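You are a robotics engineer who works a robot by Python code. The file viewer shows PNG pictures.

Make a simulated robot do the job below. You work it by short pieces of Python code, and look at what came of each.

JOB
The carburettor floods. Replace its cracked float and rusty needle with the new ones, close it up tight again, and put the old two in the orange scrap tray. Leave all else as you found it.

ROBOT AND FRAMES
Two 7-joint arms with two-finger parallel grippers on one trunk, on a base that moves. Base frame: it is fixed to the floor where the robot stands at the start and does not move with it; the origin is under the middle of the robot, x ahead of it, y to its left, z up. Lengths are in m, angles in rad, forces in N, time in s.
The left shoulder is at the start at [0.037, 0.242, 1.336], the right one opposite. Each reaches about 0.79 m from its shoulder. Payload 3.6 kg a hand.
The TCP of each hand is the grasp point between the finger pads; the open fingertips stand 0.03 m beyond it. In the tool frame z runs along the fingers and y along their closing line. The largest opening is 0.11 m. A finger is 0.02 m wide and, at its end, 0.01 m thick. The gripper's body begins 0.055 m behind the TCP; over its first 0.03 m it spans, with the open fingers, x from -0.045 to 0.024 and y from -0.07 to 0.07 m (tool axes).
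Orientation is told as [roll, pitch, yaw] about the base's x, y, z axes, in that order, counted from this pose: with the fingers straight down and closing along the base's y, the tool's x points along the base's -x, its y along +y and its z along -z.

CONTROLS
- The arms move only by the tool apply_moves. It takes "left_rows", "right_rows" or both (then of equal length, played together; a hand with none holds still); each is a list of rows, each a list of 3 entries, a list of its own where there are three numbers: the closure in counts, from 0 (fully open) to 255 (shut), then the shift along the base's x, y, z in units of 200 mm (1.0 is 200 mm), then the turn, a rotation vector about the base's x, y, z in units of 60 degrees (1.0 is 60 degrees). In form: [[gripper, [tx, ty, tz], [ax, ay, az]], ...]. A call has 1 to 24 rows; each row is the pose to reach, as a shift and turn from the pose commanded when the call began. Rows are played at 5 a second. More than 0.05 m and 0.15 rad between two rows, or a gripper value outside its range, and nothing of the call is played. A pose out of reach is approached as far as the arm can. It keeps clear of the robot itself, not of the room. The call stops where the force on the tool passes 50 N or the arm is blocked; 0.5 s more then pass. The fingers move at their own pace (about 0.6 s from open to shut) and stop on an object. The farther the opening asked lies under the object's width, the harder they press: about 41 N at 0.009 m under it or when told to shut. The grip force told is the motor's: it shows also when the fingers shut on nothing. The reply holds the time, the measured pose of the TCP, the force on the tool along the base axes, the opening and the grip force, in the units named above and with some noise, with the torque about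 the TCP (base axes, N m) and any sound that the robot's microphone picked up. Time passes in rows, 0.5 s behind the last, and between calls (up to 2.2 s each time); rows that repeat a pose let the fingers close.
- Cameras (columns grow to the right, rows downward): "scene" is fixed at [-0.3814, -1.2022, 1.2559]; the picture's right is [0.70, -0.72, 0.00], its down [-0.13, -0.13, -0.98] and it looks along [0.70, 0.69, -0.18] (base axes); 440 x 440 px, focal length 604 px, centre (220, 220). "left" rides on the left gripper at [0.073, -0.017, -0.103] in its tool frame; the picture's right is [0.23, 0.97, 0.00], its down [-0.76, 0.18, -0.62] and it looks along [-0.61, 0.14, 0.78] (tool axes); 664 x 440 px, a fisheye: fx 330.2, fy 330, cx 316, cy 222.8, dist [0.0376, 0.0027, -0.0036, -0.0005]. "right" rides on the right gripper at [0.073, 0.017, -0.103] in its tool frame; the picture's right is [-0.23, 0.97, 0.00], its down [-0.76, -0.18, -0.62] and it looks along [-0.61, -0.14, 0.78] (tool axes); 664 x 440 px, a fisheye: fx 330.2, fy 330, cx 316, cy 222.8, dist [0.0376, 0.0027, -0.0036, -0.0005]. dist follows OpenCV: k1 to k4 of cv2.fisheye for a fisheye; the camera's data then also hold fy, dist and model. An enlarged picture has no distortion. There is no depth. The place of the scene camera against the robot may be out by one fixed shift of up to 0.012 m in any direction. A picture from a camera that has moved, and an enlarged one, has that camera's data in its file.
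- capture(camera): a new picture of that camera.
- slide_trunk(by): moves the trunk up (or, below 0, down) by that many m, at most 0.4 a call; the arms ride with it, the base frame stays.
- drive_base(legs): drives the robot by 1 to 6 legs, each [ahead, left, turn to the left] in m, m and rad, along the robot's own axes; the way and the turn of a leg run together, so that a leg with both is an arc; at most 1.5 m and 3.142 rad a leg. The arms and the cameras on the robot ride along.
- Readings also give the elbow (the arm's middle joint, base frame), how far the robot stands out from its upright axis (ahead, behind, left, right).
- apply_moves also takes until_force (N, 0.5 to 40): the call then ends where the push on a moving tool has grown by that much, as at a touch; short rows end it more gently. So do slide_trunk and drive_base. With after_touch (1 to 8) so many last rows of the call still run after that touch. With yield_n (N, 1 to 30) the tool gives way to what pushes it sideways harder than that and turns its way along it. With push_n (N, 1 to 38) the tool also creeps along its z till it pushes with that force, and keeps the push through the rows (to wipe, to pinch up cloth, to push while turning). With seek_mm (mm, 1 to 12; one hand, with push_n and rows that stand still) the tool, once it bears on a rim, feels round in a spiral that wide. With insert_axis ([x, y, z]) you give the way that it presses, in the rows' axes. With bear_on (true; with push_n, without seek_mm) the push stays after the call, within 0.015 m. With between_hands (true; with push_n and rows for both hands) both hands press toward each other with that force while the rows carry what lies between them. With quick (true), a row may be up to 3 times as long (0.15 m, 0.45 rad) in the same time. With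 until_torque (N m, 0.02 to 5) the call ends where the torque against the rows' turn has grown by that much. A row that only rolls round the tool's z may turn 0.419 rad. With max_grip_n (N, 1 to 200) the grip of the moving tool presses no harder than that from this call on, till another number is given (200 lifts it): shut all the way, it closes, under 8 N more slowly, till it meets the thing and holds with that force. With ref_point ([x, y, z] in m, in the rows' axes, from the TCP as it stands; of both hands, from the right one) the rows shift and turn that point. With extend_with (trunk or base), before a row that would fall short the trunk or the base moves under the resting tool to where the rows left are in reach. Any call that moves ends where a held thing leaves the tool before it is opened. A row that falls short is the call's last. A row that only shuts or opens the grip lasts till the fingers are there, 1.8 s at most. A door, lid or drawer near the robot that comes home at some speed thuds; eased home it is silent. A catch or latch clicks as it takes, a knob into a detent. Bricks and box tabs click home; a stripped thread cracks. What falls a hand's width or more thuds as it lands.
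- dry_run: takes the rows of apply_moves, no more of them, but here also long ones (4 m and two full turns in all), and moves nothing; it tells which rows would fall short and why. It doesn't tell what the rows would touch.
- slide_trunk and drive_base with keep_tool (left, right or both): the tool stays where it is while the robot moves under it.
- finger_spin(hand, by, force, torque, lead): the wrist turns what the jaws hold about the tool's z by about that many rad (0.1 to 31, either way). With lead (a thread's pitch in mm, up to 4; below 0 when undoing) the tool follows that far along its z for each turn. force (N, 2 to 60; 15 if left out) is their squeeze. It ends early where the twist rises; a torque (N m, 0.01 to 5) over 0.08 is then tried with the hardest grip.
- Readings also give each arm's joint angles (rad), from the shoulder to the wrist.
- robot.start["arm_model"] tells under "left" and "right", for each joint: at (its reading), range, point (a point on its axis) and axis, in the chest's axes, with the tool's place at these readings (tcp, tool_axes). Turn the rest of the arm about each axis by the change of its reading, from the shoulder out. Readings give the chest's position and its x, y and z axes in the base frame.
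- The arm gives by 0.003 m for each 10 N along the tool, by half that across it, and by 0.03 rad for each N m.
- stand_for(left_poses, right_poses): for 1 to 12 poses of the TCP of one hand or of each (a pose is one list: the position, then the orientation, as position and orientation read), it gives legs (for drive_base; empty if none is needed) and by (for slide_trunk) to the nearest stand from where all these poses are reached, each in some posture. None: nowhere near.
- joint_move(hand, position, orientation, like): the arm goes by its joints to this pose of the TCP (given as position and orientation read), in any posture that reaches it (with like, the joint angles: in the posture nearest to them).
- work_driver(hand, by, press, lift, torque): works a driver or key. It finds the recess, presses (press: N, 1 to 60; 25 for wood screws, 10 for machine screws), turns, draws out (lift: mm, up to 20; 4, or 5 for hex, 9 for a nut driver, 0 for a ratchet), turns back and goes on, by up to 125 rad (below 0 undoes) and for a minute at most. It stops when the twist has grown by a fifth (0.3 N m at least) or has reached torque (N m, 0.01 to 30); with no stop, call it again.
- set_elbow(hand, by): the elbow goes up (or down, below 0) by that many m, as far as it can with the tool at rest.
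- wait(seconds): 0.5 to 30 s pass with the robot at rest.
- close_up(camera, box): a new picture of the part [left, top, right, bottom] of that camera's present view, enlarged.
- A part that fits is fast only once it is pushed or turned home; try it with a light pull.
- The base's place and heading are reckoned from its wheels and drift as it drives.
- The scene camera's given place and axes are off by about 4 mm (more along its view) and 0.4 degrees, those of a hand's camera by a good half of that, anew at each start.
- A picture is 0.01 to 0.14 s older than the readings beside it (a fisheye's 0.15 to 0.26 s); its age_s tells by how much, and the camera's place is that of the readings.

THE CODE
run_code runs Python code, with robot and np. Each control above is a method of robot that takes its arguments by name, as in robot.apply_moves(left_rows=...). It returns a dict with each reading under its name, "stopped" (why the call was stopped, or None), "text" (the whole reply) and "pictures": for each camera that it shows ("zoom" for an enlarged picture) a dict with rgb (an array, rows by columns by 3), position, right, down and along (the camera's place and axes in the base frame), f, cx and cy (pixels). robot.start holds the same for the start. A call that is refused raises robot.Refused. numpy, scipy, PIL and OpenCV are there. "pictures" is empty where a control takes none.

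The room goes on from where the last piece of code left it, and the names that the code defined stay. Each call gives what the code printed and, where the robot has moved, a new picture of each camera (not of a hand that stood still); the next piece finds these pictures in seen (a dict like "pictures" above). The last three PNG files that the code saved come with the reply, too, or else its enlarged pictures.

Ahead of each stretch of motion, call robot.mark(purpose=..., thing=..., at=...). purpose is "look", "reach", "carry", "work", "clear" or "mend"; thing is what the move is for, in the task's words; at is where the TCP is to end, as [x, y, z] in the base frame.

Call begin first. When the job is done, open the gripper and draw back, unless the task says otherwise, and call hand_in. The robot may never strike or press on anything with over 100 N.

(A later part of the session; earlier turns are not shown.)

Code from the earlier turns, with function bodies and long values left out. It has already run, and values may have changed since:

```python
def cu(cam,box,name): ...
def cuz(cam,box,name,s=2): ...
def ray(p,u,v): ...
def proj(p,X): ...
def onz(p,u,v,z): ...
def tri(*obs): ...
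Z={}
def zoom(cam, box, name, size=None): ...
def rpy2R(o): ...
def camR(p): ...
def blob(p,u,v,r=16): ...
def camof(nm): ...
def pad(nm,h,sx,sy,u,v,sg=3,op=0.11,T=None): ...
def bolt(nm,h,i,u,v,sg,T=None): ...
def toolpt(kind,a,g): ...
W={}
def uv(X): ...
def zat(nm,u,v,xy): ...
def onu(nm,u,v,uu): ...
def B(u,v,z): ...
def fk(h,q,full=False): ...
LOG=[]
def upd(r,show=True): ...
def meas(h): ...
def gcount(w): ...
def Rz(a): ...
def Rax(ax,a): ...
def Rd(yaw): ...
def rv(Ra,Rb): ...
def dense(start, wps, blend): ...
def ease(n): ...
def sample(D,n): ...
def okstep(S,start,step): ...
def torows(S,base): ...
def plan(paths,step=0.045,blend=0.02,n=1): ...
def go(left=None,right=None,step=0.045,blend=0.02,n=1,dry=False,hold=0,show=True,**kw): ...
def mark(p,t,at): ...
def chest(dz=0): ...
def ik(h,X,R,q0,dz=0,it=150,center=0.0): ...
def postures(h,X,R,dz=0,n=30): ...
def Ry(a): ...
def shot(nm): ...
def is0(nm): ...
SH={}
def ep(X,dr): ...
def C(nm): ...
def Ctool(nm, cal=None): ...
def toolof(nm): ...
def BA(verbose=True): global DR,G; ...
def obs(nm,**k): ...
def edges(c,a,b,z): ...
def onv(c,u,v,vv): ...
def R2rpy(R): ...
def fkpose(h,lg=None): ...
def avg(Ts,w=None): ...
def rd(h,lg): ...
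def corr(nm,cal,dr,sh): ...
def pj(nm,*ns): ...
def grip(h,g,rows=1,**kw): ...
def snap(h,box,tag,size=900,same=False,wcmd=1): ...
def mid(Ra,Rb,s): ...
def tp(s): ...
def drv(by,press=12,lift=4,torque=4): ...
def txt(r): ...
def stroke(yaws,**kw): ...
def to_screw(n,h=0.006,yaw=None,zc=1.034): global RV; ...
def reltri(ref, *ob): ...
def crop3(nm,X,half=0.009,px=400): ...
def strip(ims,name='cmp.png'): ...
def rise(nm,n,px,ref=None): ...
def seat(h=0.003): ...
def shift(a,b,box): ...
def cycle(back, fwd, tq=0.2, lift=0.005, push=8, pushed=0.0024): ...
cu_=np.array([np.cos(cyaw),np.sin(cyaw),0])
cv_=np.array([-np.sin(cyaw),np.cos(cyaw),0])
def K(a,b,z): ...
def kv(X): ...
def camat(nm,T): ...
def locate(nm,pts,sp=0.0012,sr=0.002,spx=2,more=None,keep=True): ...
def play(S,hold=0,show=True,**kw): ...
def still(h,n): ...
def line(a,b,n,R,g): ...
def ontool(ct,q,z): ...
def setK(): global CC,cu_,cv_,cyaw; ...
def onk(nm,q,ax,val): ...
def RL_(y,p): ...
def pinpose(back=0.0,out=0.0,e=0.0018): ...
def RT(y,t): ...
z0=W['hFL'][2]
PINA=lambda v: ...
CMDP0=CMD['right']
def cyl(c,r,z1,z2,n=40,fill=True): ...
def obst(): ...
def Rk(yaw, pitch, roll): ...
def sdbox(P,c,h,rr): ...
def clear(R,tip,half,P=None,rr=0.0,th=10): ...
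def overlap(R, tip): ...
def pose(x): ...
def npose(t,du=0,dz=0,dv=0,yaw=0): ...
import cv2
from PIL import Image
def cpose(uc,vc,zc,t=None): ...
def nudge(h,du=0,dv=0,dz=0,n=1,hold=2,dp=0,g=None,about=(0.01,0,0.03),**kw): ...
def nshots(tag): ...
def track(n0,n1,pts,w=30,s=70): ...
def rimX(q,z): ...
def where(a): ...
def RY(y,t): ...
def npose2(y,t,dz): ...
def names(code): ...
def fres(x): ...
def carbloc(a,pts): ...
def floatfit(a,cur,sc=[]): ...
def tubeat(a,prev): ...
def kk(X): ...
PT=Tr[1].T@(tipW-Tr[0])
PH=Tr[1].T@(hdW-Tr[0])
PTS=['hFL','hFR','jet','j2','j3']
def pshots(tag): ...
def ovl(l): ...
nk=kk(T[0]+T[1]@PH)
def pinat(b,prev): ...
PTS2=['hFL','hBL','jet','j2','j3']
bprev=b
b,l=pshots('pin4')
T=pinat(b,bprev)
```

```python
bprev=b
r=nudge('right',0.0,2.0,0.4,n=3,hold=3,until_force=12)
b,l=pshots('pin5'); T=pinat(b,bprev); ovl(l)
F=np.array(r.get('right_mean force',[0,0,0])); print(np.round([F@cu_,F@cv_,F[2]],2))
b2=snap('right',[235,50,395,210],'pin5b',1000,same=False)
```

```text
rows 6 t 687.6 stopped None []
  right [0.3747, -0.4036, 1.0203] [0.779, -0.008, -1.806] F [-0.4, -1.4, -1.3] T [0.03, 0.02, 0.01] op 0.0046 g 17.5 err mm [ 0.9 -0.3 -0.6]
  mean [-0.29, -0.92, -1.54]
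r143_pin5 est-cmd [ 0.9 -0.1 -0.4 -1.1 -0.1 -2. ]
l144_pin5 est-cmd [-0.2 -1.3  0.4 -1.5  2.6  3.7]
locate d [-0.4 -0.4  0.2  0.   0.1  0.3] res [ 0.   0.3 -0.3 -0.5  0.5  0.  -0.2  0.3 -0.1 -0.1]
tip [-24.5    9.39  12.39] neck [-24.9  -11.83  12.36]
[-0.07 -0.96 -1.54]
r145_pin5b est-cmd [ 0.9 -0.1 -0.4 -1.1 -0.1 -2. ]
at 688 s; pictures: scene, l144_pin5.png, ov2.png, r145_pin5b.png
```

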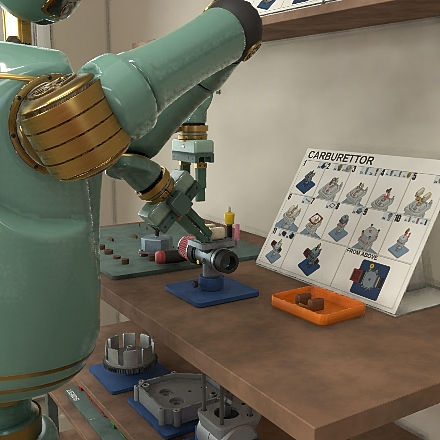

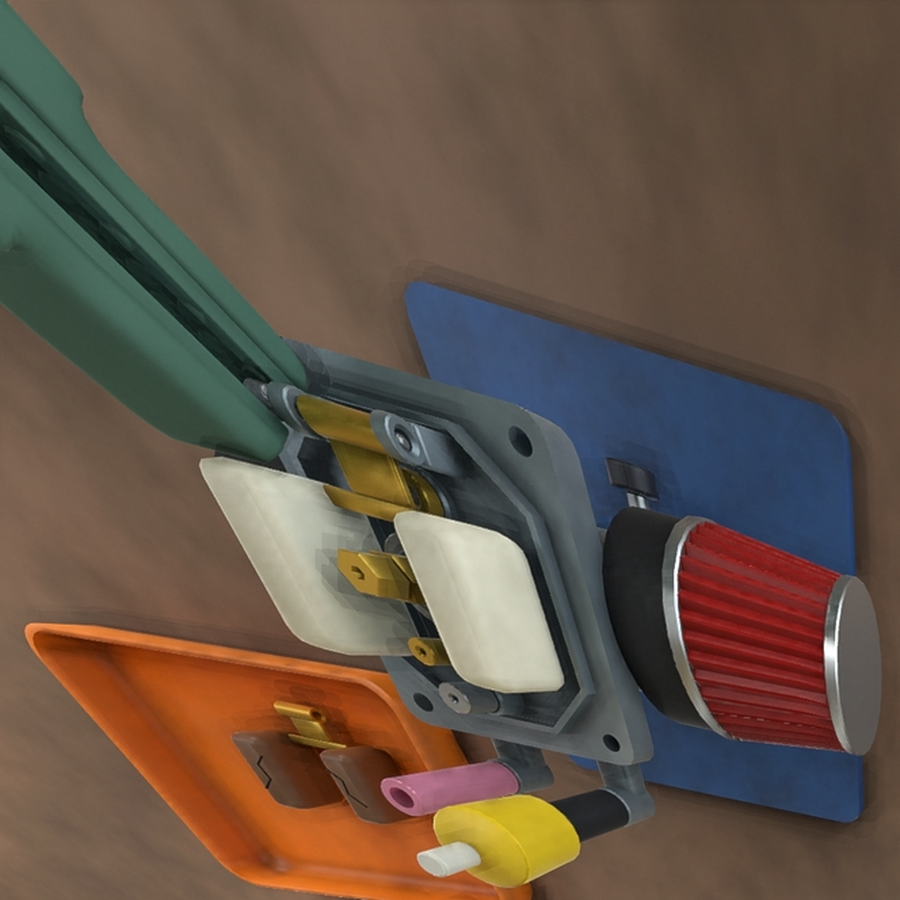

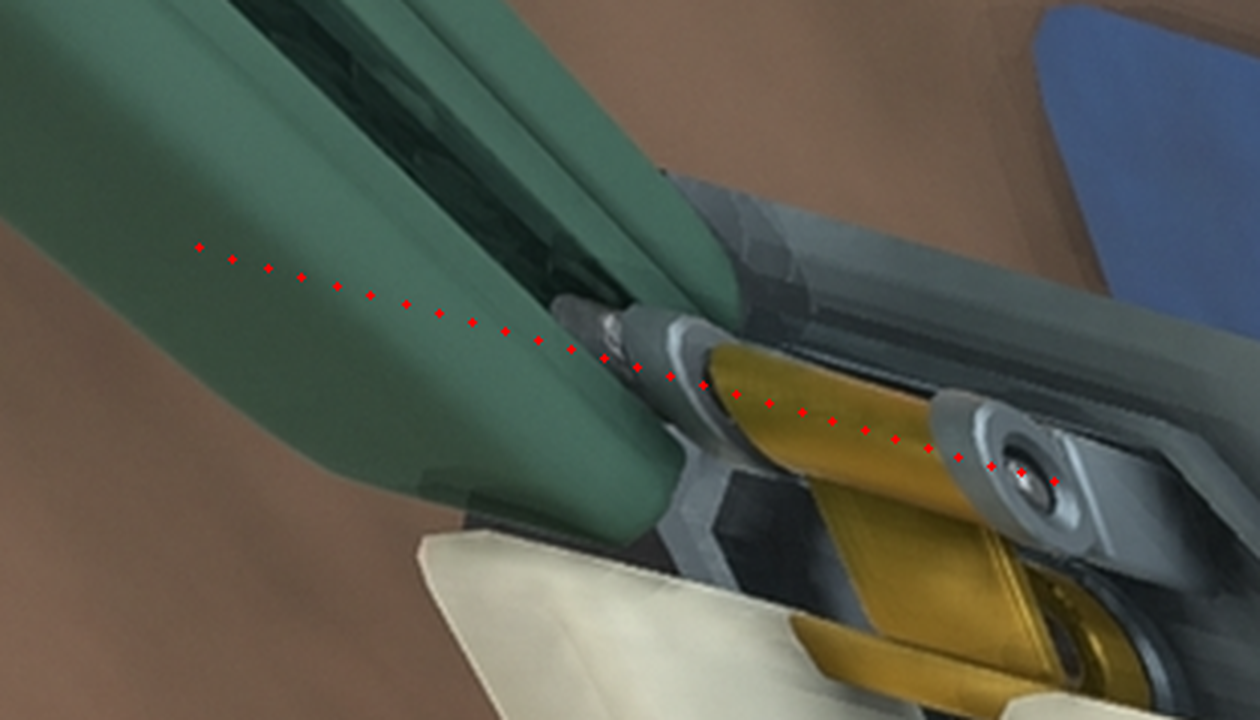

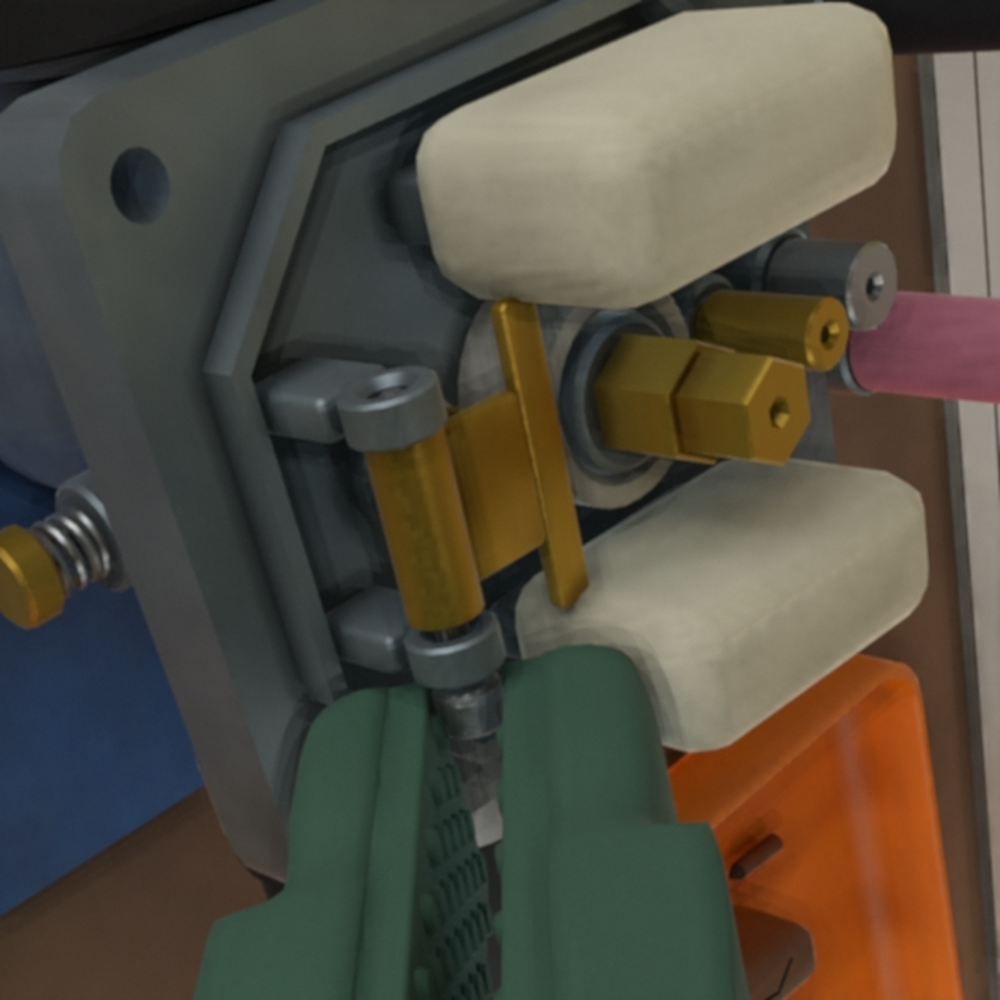

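```python
bprev=b
r=nudge('right',-0.5,2.4,0.0,n=4,hold=3,until_force=12)
b,l=pshots('pin6'); T=pinat(b,bprev); ovl(l)
F=np.array(r.get('right_mean force',r['right_wrist_force'])); print(np.round([F@cu_,F@cv_,F[2]],2))
b2=snap('right',[235,50,395,210],'pin6b',1000,same=False)
```

```text
rows 7 t 689.2 stopped None []
  right [0.3756, -0.4028, 1.0213] [0.78, -0.01, -1.81] F [0.3, -4.0, -1.8] T [-0.08, 0.01, -0.05] op 0.0046 g 17.6 err mm [ 1.8 -2.   0.4]
  mean [0.15, -3.51, -1.61]
r146_pin6 est-cmd [ 1.4 -1.7  0.1 -3.1 -1.  -6.7]
l147_pin6 est-cmd [-0.2 -1.7  0.4 -1.3  2.6  3.6]
locate d [-0.4 -0.6 -0.1 -0.   0.1  0.6] res [ 0.2  1.   0.2 -0.9  0.1 -0.3 -0.2  0.5 -0.4 -0.3]
tip [-24.16  10.28  12.35] neck [-24.66 -10.94  12.36]
[ 0.97 -3.38 -1.61]
r148_pin6b est-cmd [ 1.4 -1.7  0.1 -3.1 -1.  -6.7]
at 689 s; pictures: scene, l147_pin6.png, ov2.png, r148_pin6b.png
```

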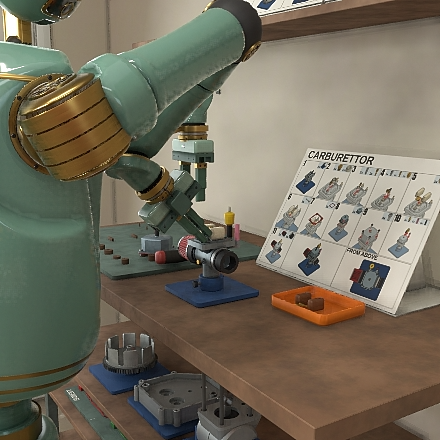

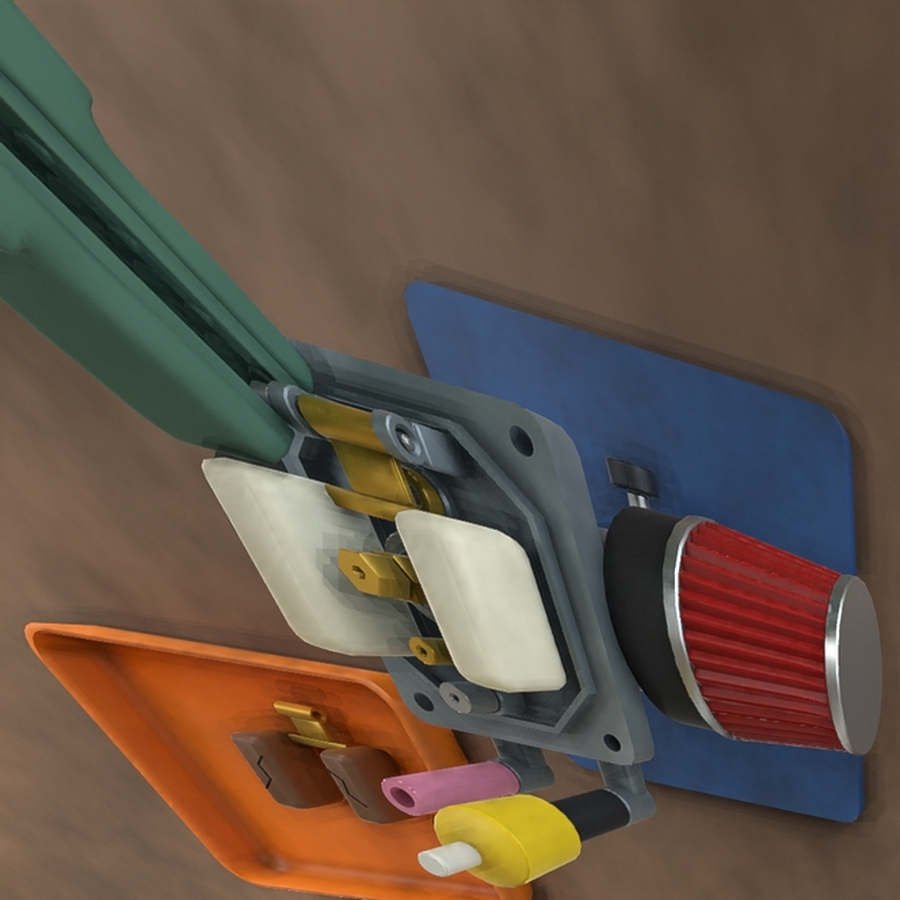

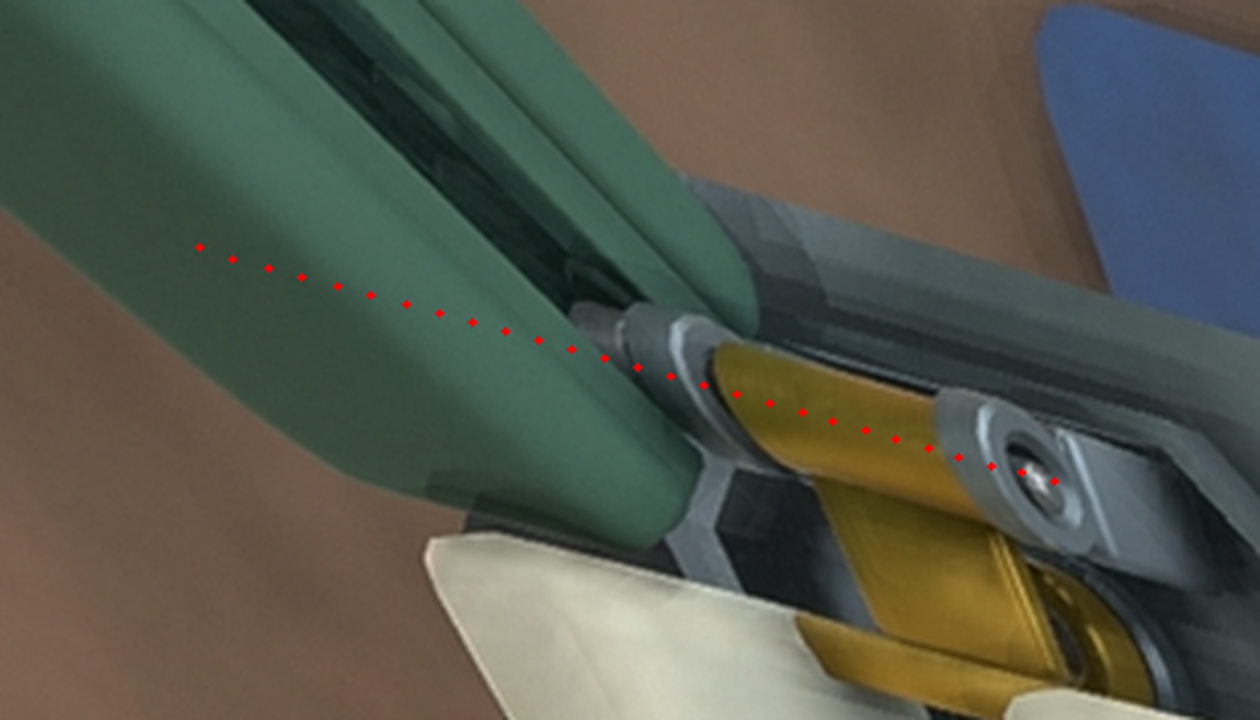

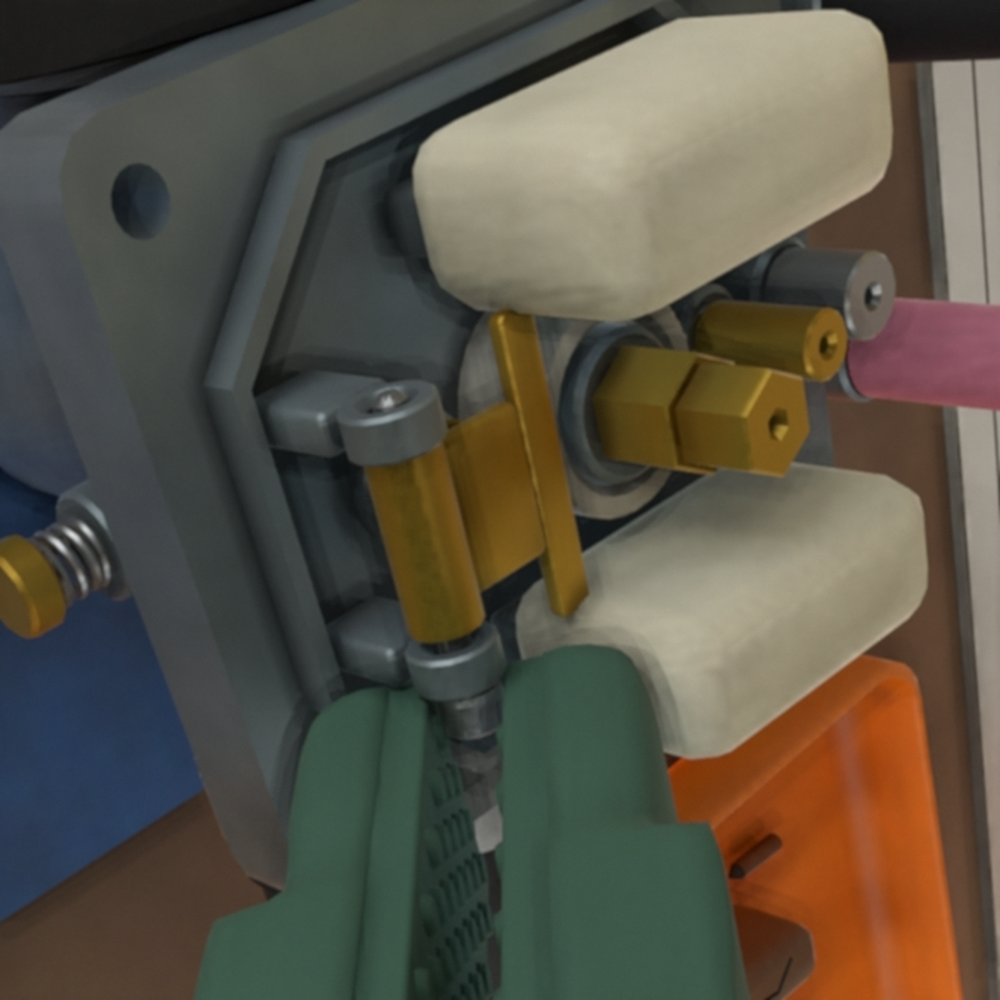

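```python
for e in LOG:
    if 595<e.get('time_s',0)<612: print(e['time_s'],e.get('right_wrist_force'),e.get('right_mean force'),e.get('right_opening'),np.round(kk(np.array(e['right_position'])),1),e['stopped'])
bprev=b
r=nudge('right',-0.3,2.0,0.0,n=3,hold=3,until_force=12)
b,l=pshots('pin7'); T=pinat(b,bprev); ovl(l)
F=np.array(r.get('right_mean force',r['right_wrist_force'])); print(np.round([F@cu_,F@cv_,F[2]],2))
b2=snap('right',[235,50,395,210],'pin7b',1000,same=False)
```

```text
596.3 [0.0, -0.8, -0.1] None 0.0117 [-50.7 -44.6 114.4] stopped in row 6 (left hand): the force on the tool changed by as much as was asked; the commanded pose now lies on the row's line, as far along as the tool got
597.1 [0.4, -0.1, -0.1] [-0.18, 0.11, -0.18] 0.0117 [-50.7 -44.6 114.4] None
600.0 [-0.5, -0.5, 1.1] [0.01, -0.05, -0.24] 0.0092 [-52.  -21.6  40.4] None
600.4 [0.3, 0.1, 1.4] [0.0, 0.26, -0.25] 0.0092 [-52.  -21.6  40.4] None
602.9 [0.2, -0.9, 0.2] [-0.17, 0.01, 0.12] 0.0092 [-44.  -21.8  32. ] None
604.2 [0.5, -0.1, 1.2] [-0.4, -0.62, 0.49] 0.0046 [-43.7 -21.7  31.8] None
606.6 [-0.5, -1.3, 0.1] None 0.0046 [-44.  -34.1  32.4] None
608.4 [0.2, -1.3, 1.1] None 0.0046 [-44.6 -40.2  33.6] None
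610.3 [-0.7, -0.4, -0.1] [0.14, -0.13, 0.25] 0.0046 [-44.1 -47.3  32.2] None
rows 6 t 690.6 stopped None []
  right [0.3755, -0.4025, 1.0213] [0.781, -0.014, -1.817] F [0.1, -8.2, -1.9] T [-0.18, 0.03, -0.18] op 0.0046 g 17.9 err mm [ 1.5 -3.7  0.4]
  mean [0.28, -8.4, -1.37]
r149_pin7 est-cmd [  1.2  -3.2  -0.2  -6.5  -1.4 -12.3]
l150_pin7 est-cmd [-0.3 -1.8  0.4 -0.8  2.7  3.7]
locate d [-0.5 -1.1  0.1 -0.1  0.1 -0.5] res [-0.1 -0.4 -0.1  0.5  0.4  0.1  0.  -0.1 -0.2  0.2]
tip [-24.08  10.46  12.28] neck [-24.72 -10.75  12.35]
[ 2.25 -8.1  -1.37]
r151_pin7b est-cmd [  1.2  -3.2  -0.2  -6.5  -1.4 -12.3]
at 691 s; pictures: scene, l150_pin7.png, ov2.png, r151_pin7b.png
```

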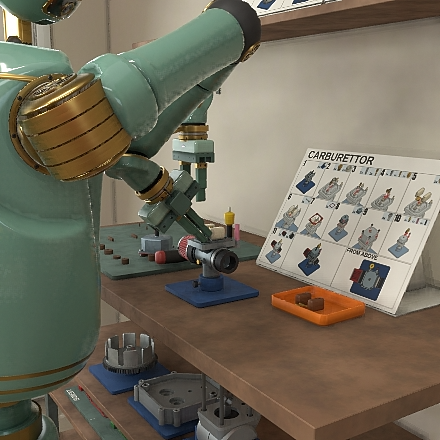

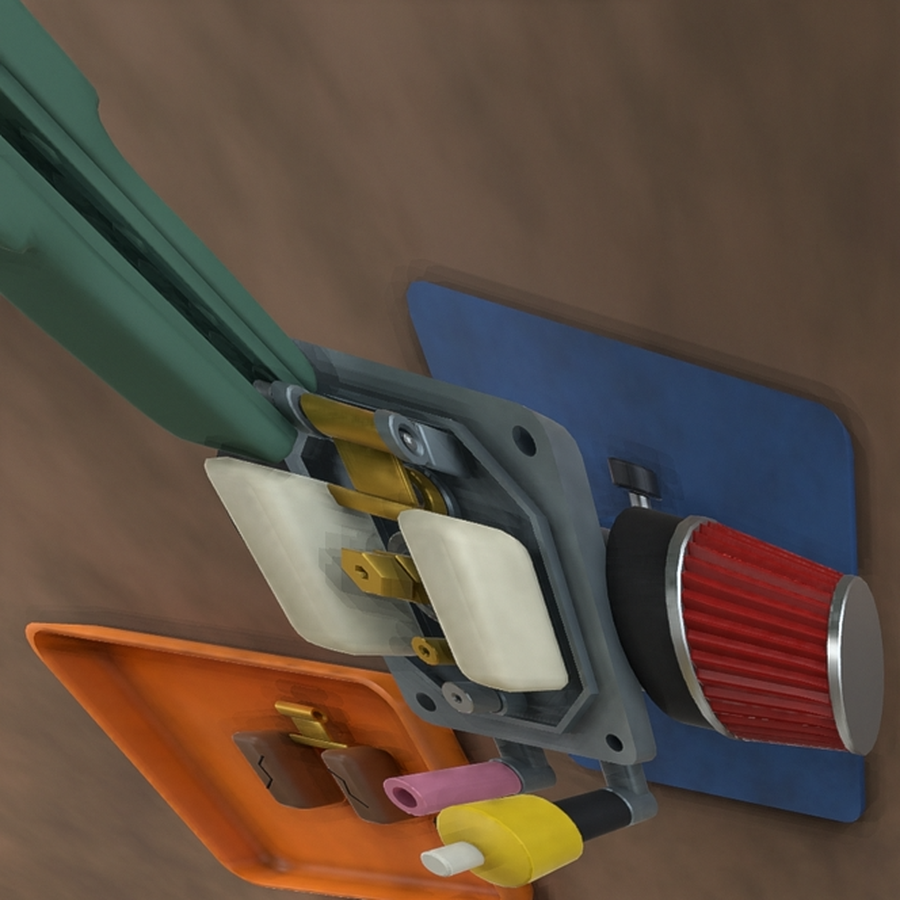

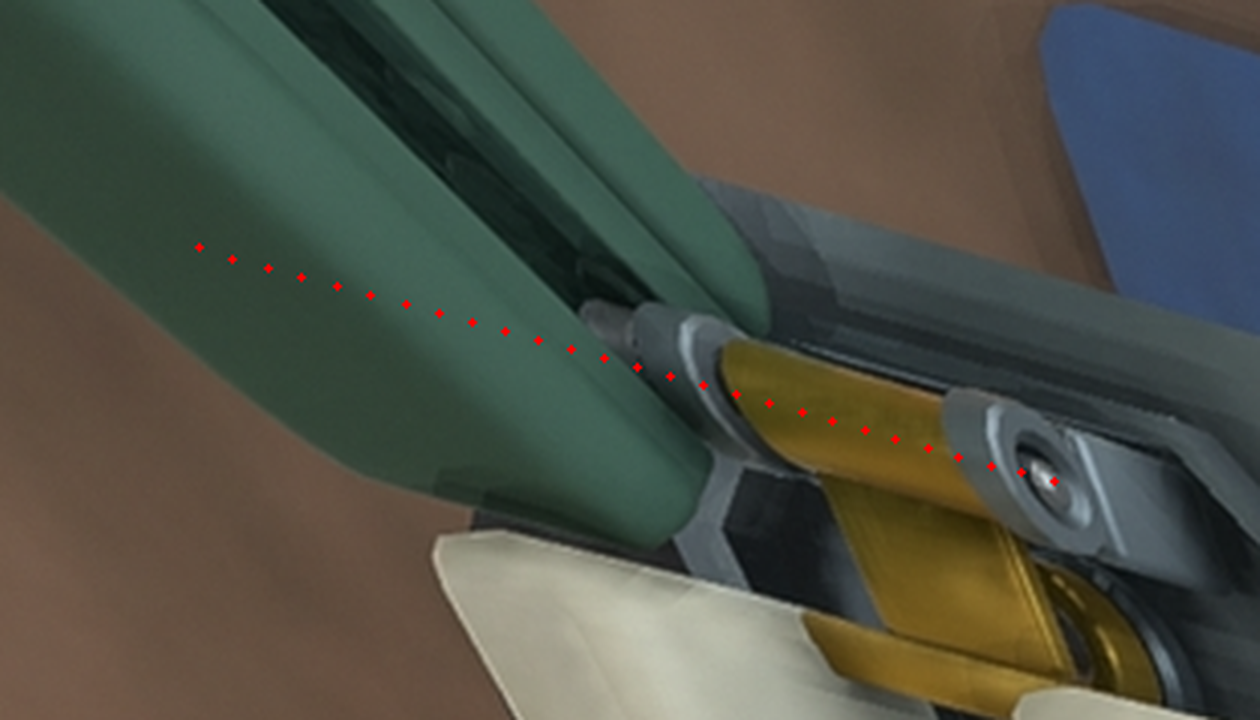

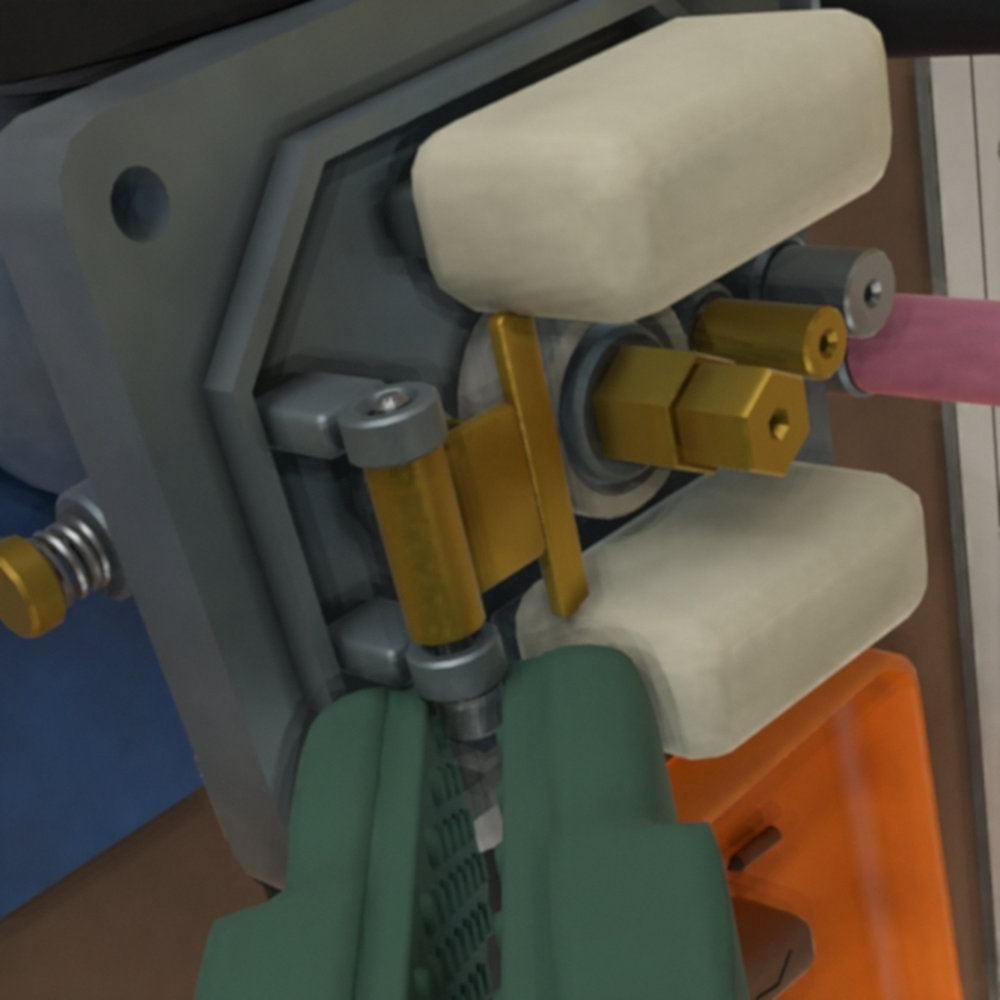

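```python
bprev=b
r=nudge('right',0.5,-4.5,0.0,n=4,hold=3)
b,l=pshots('pin8'); T=pinat(b,bprev); ovl(l)
F=np.array(r.get('right_mean force',r['right_wrist_force'])); print(np.round([F@cu_,F@cv_,F[2]],2))
b2=snap('right',[235,50,395,210],'pin8b',1000,same=False)
```

```text
rows 7 t 692.3 stopped None []
  right [0.3754, -0.4029, 1.0212] [0.781, -0.008, -1.806] F [2.2, 0.3, -1.6] T [0.0, -0.01, -0.03] op 0.0046 g 17.7 err mm [1.9 0.4 0.3]
  mean [1.49, -0.15, -2.13]
r152_pin8 est-cmd [ 1.2  1.1  0.6 -0.4 -1.4 -1.8]
l153_pin8 est-cmd [-0.7 -0.6  1.5 -1.   2.8  3.7]
locate d [-0.1 -0.3 -0.7 -0.   0.3  0. ] res [ 0.3  0.2 -0.1 -0.1  0.  -0.4  0.3  0.6 -0.6 -0.2]
tip [-24.55  10.42  12.42] neck [-24.96 -10.8   12.37]
[ 1.48  0.2  -2.13]
r154_pin8b est-cmd [ 1.2  1.1  0.6 -0.4 -1.4 -1.8]
at 692 s; pictures: scene, l153_pin8.png, ov2.png, r154_pin8b.png
```

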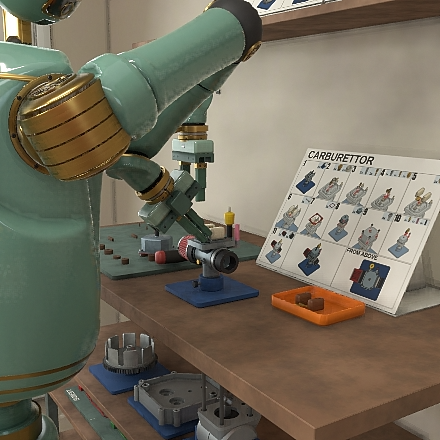

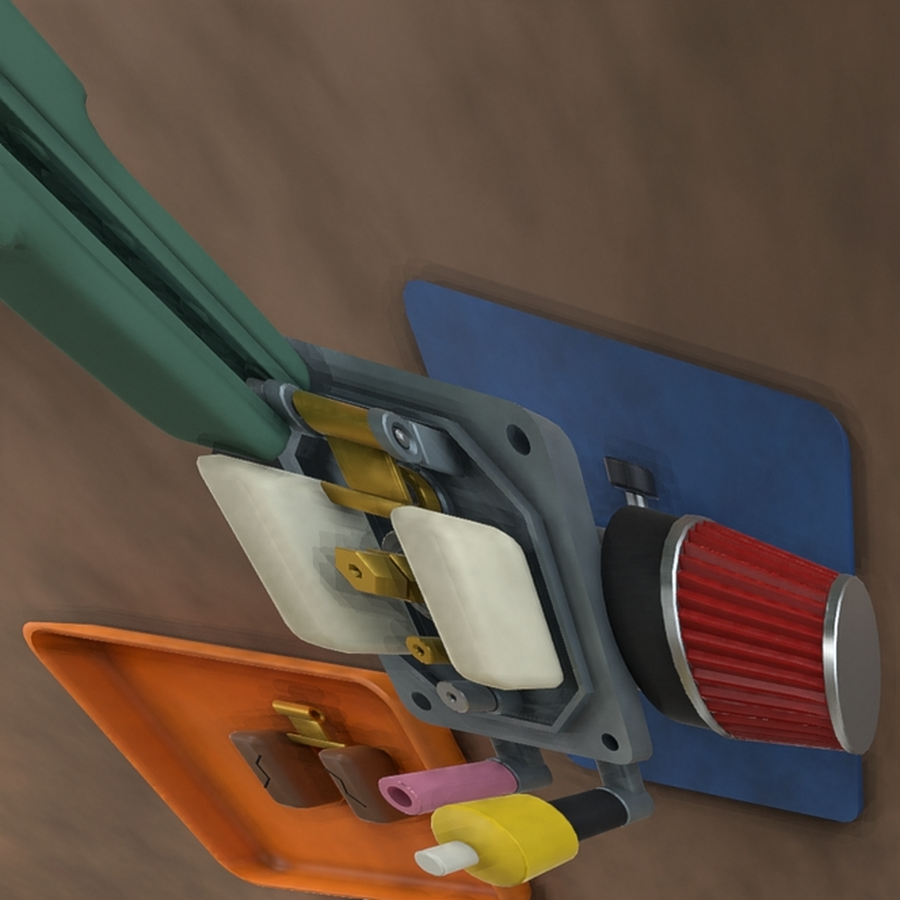

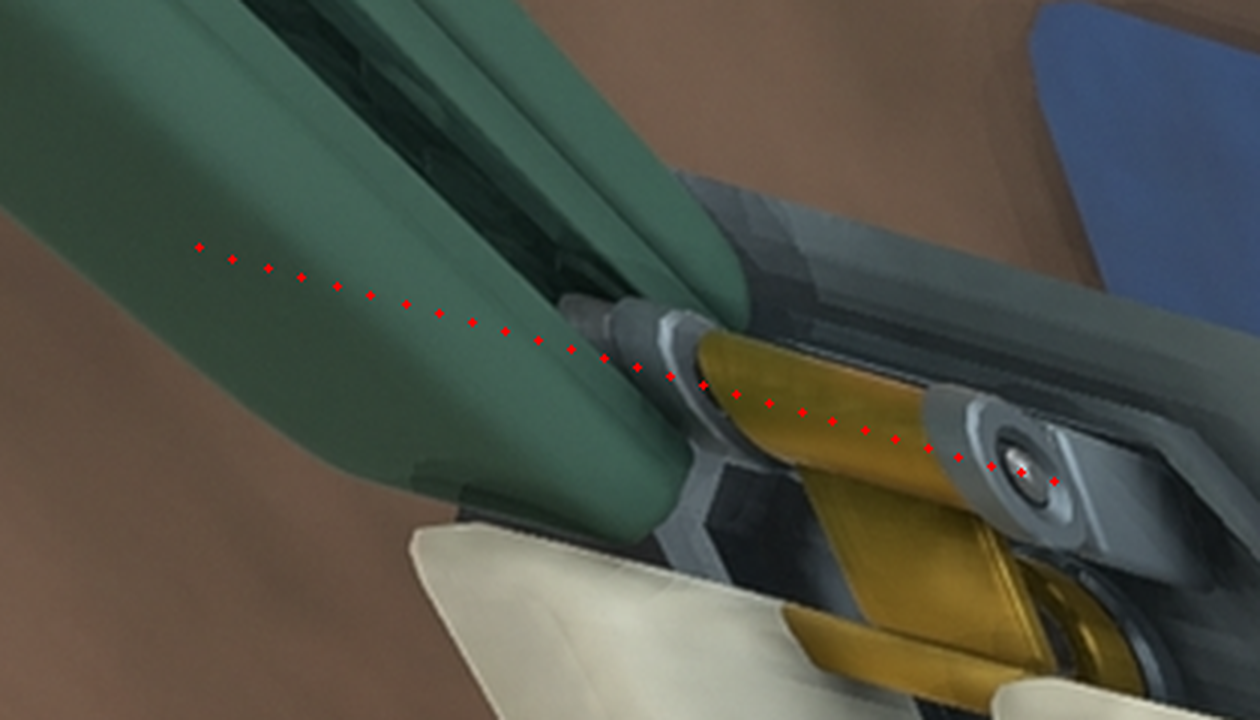

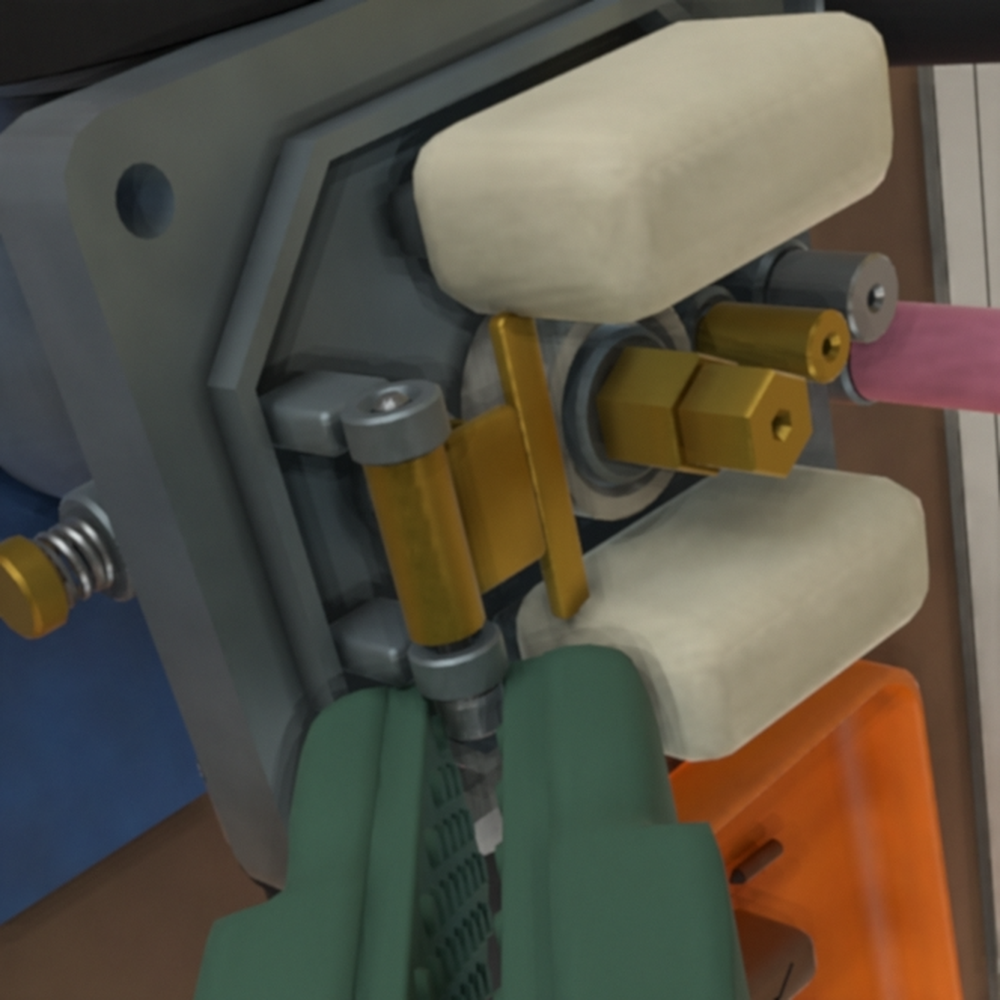

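```python
bprev=b
r=nudge('right',0.4,-0.9,-0.5,n=1,hold=3)
b,l=pshots('pin9'); T=pinat(b,bprev); ovl(l)
F=np.array(r.get('right_mean force',r['right_wrist_force'])); print(np.round([F@cu_,F@cv_,F[2]],2))
b2=snap('right',[235,50,395,210],'pin9b',1000,same=False)
```

```text
rows 4 t 693.2 stopped None []
  right [0.3734, -0.4041, 1.0209] [0.781, -0.008, -1.806] F [1.5, 1.1, -1.6] T [-0.03, -0.02, -0.01] op 0.0046 g 17.4 err mm [-0.2  0.2  0.5]
  mean [1.4, 0.28, -2.05]
r155_pin9 est-cmd [ 0.1  0.8  0.8 -1.1 -1.  -1.5]
l156_pin9 est-cmd [-0.8 -0.7  1.5 -1.1  2.7  3.6]
locate d [ 0.1 -0.5 -0.4 -0.1  0.1 -0.2] res [ 0.3 -0.1 -0.3  0.2 -0.3  0.1 -0.  -0.2  0.2  0.2]
tip [-24.76   8.99  12.35] neck [-25.16 -12.23  12.32]
[ 1.3   0.6  -2.05]
r157_pin9b est-cmd [ 0.1  0.8  0.8 -1.1 -1.  -1.5]
at 693 s; pictures: scene, l156_pin9.png, ov2.png, r157_pin9b.png
```

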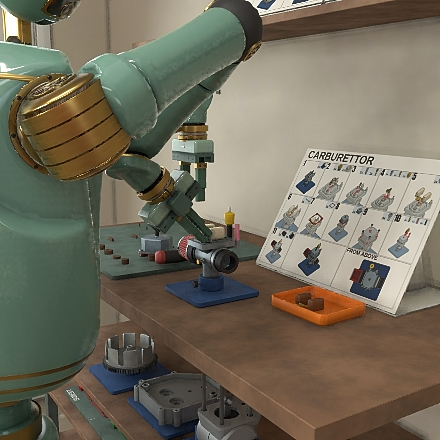

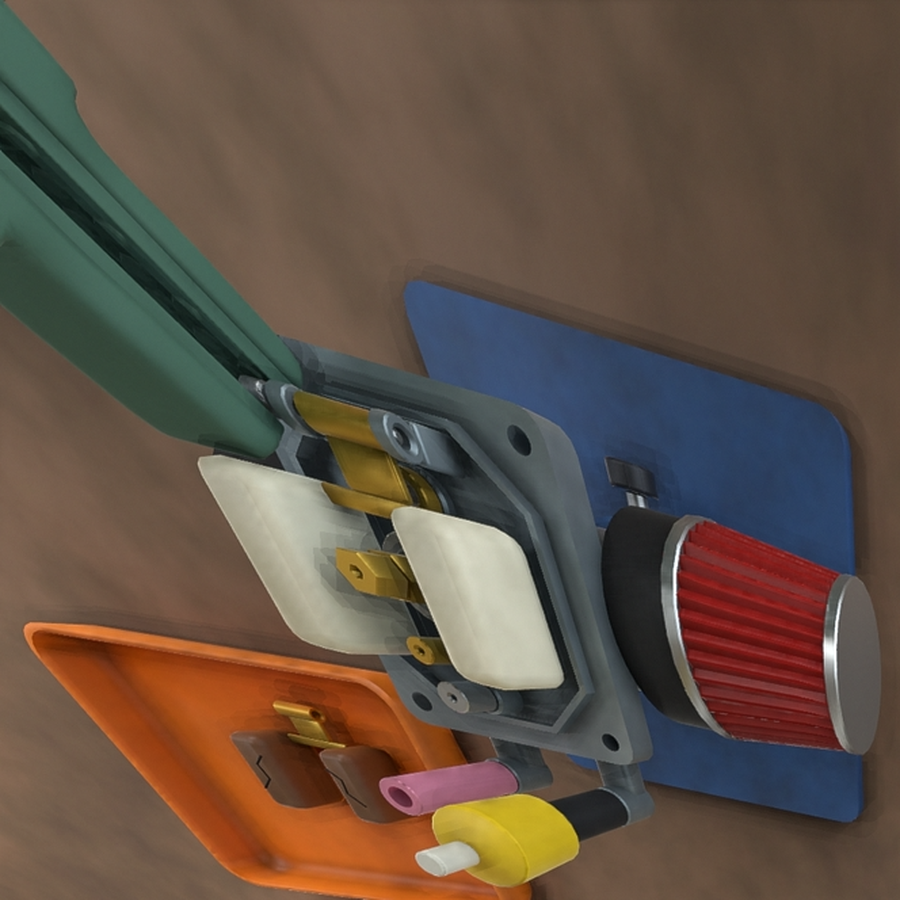

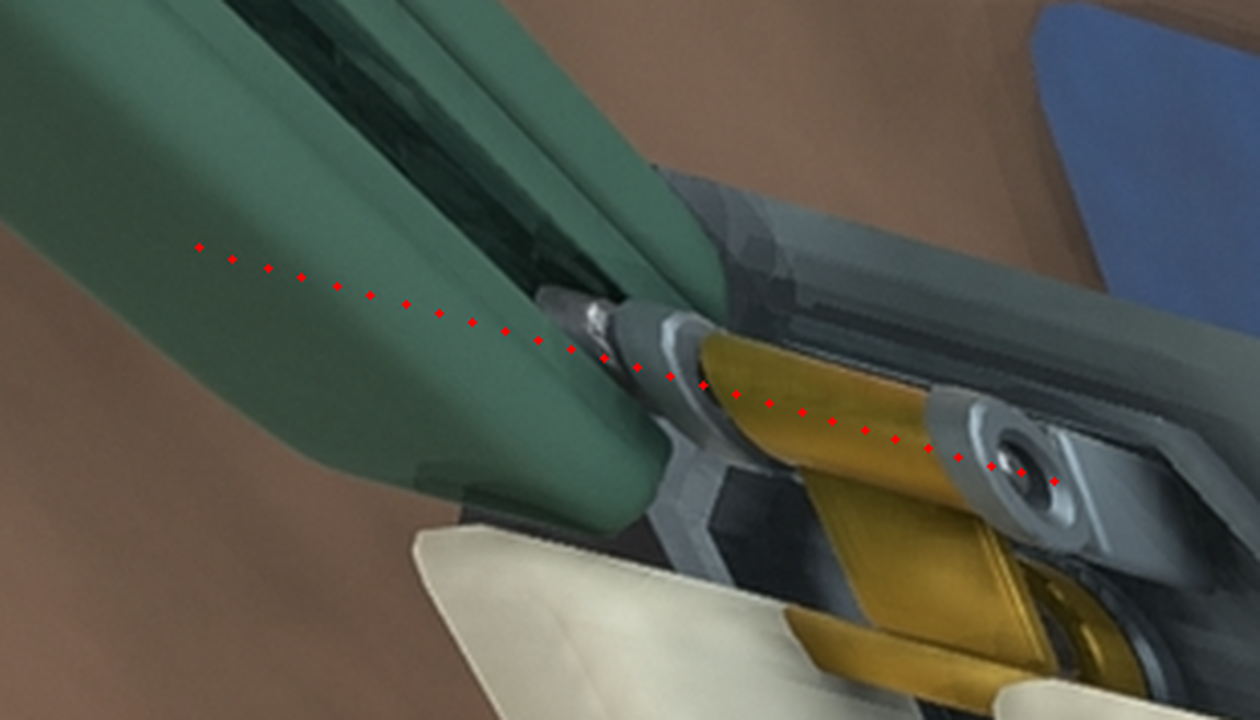

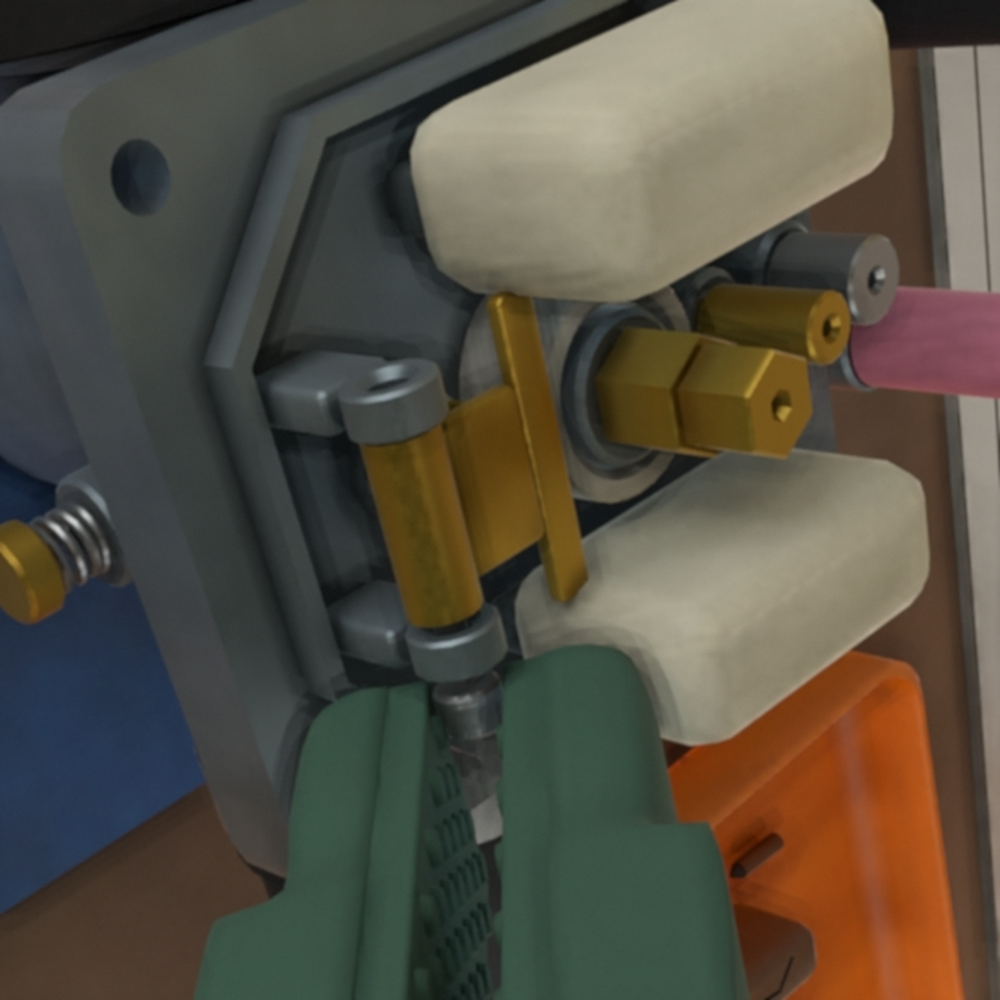

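```python
import linecache
ks=[k for k in linecache.cache if k.startswith('code') or 'code' in k[:8]]
print(len(ks),ks[-5:])
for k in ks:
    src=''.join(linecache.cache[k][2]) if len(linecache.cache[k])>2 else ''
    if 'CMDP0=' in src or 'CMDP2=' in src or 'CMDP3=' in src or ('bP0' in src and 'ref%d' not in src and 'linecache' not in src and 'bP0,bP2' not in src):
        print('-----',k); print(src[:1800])
for i,k in enumerate(['r56_pin','r57_pin','r58_pin']): Image.fromarray(Z[k]['rgb']).save('ref%d.png'%i)
```

```text
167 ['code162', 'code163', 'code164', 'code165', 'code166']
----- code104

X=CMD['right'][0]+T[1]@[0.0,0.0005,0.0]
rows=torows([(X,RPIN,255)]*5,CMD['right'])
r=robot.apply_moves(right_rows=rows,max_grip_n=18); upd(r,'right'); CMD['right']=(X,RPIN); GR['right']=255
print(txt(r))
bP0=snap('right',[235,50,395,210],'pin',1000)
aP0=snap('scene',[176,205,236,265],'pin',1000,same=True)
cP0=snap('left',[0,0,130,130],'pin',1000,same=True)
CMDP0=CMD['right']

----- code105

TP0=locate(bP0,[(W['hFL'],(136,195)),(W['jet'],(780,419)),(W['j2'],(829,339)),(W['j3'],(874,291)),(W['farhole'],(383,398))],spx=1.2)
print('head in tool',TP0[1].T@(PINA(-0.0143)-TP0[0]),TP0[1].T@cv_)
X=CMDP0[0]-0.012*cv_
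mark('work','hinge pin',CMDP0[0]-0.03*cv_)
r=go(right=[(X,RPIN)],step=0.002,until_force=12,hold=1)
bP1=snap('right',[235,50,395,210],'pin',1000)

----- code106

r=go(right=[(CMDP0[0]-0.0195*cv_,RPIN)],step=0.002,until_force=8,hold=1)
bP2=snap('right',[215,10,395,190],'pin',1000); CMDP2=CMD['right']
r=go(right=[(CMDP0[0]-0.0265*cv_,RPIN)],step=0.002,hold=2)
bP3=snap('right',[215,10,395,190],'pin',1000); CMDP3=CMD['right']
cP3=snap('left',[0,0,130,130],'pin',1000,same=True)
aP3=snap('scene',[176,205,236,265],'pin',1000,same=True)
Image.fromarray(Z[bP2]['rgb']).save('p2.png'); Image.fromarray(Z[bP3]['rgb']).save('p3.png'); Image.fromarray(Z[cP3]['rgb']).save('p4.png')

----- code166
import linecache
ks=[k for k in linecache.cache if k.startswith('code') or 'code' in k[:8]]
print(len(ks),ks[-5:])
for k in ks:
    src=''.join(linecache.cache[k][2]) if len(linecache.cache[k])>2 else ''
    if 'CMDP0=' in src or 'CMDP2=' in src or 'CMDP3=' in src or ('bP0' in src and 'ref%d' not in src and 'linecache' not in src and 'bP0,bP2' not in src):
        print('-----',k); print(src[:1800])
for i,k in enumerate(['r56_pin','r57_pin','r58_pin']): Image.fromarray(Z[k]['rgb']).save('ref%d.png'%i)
at 693 s; pictures: ref0.png, ref1.png, ref2.png
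```

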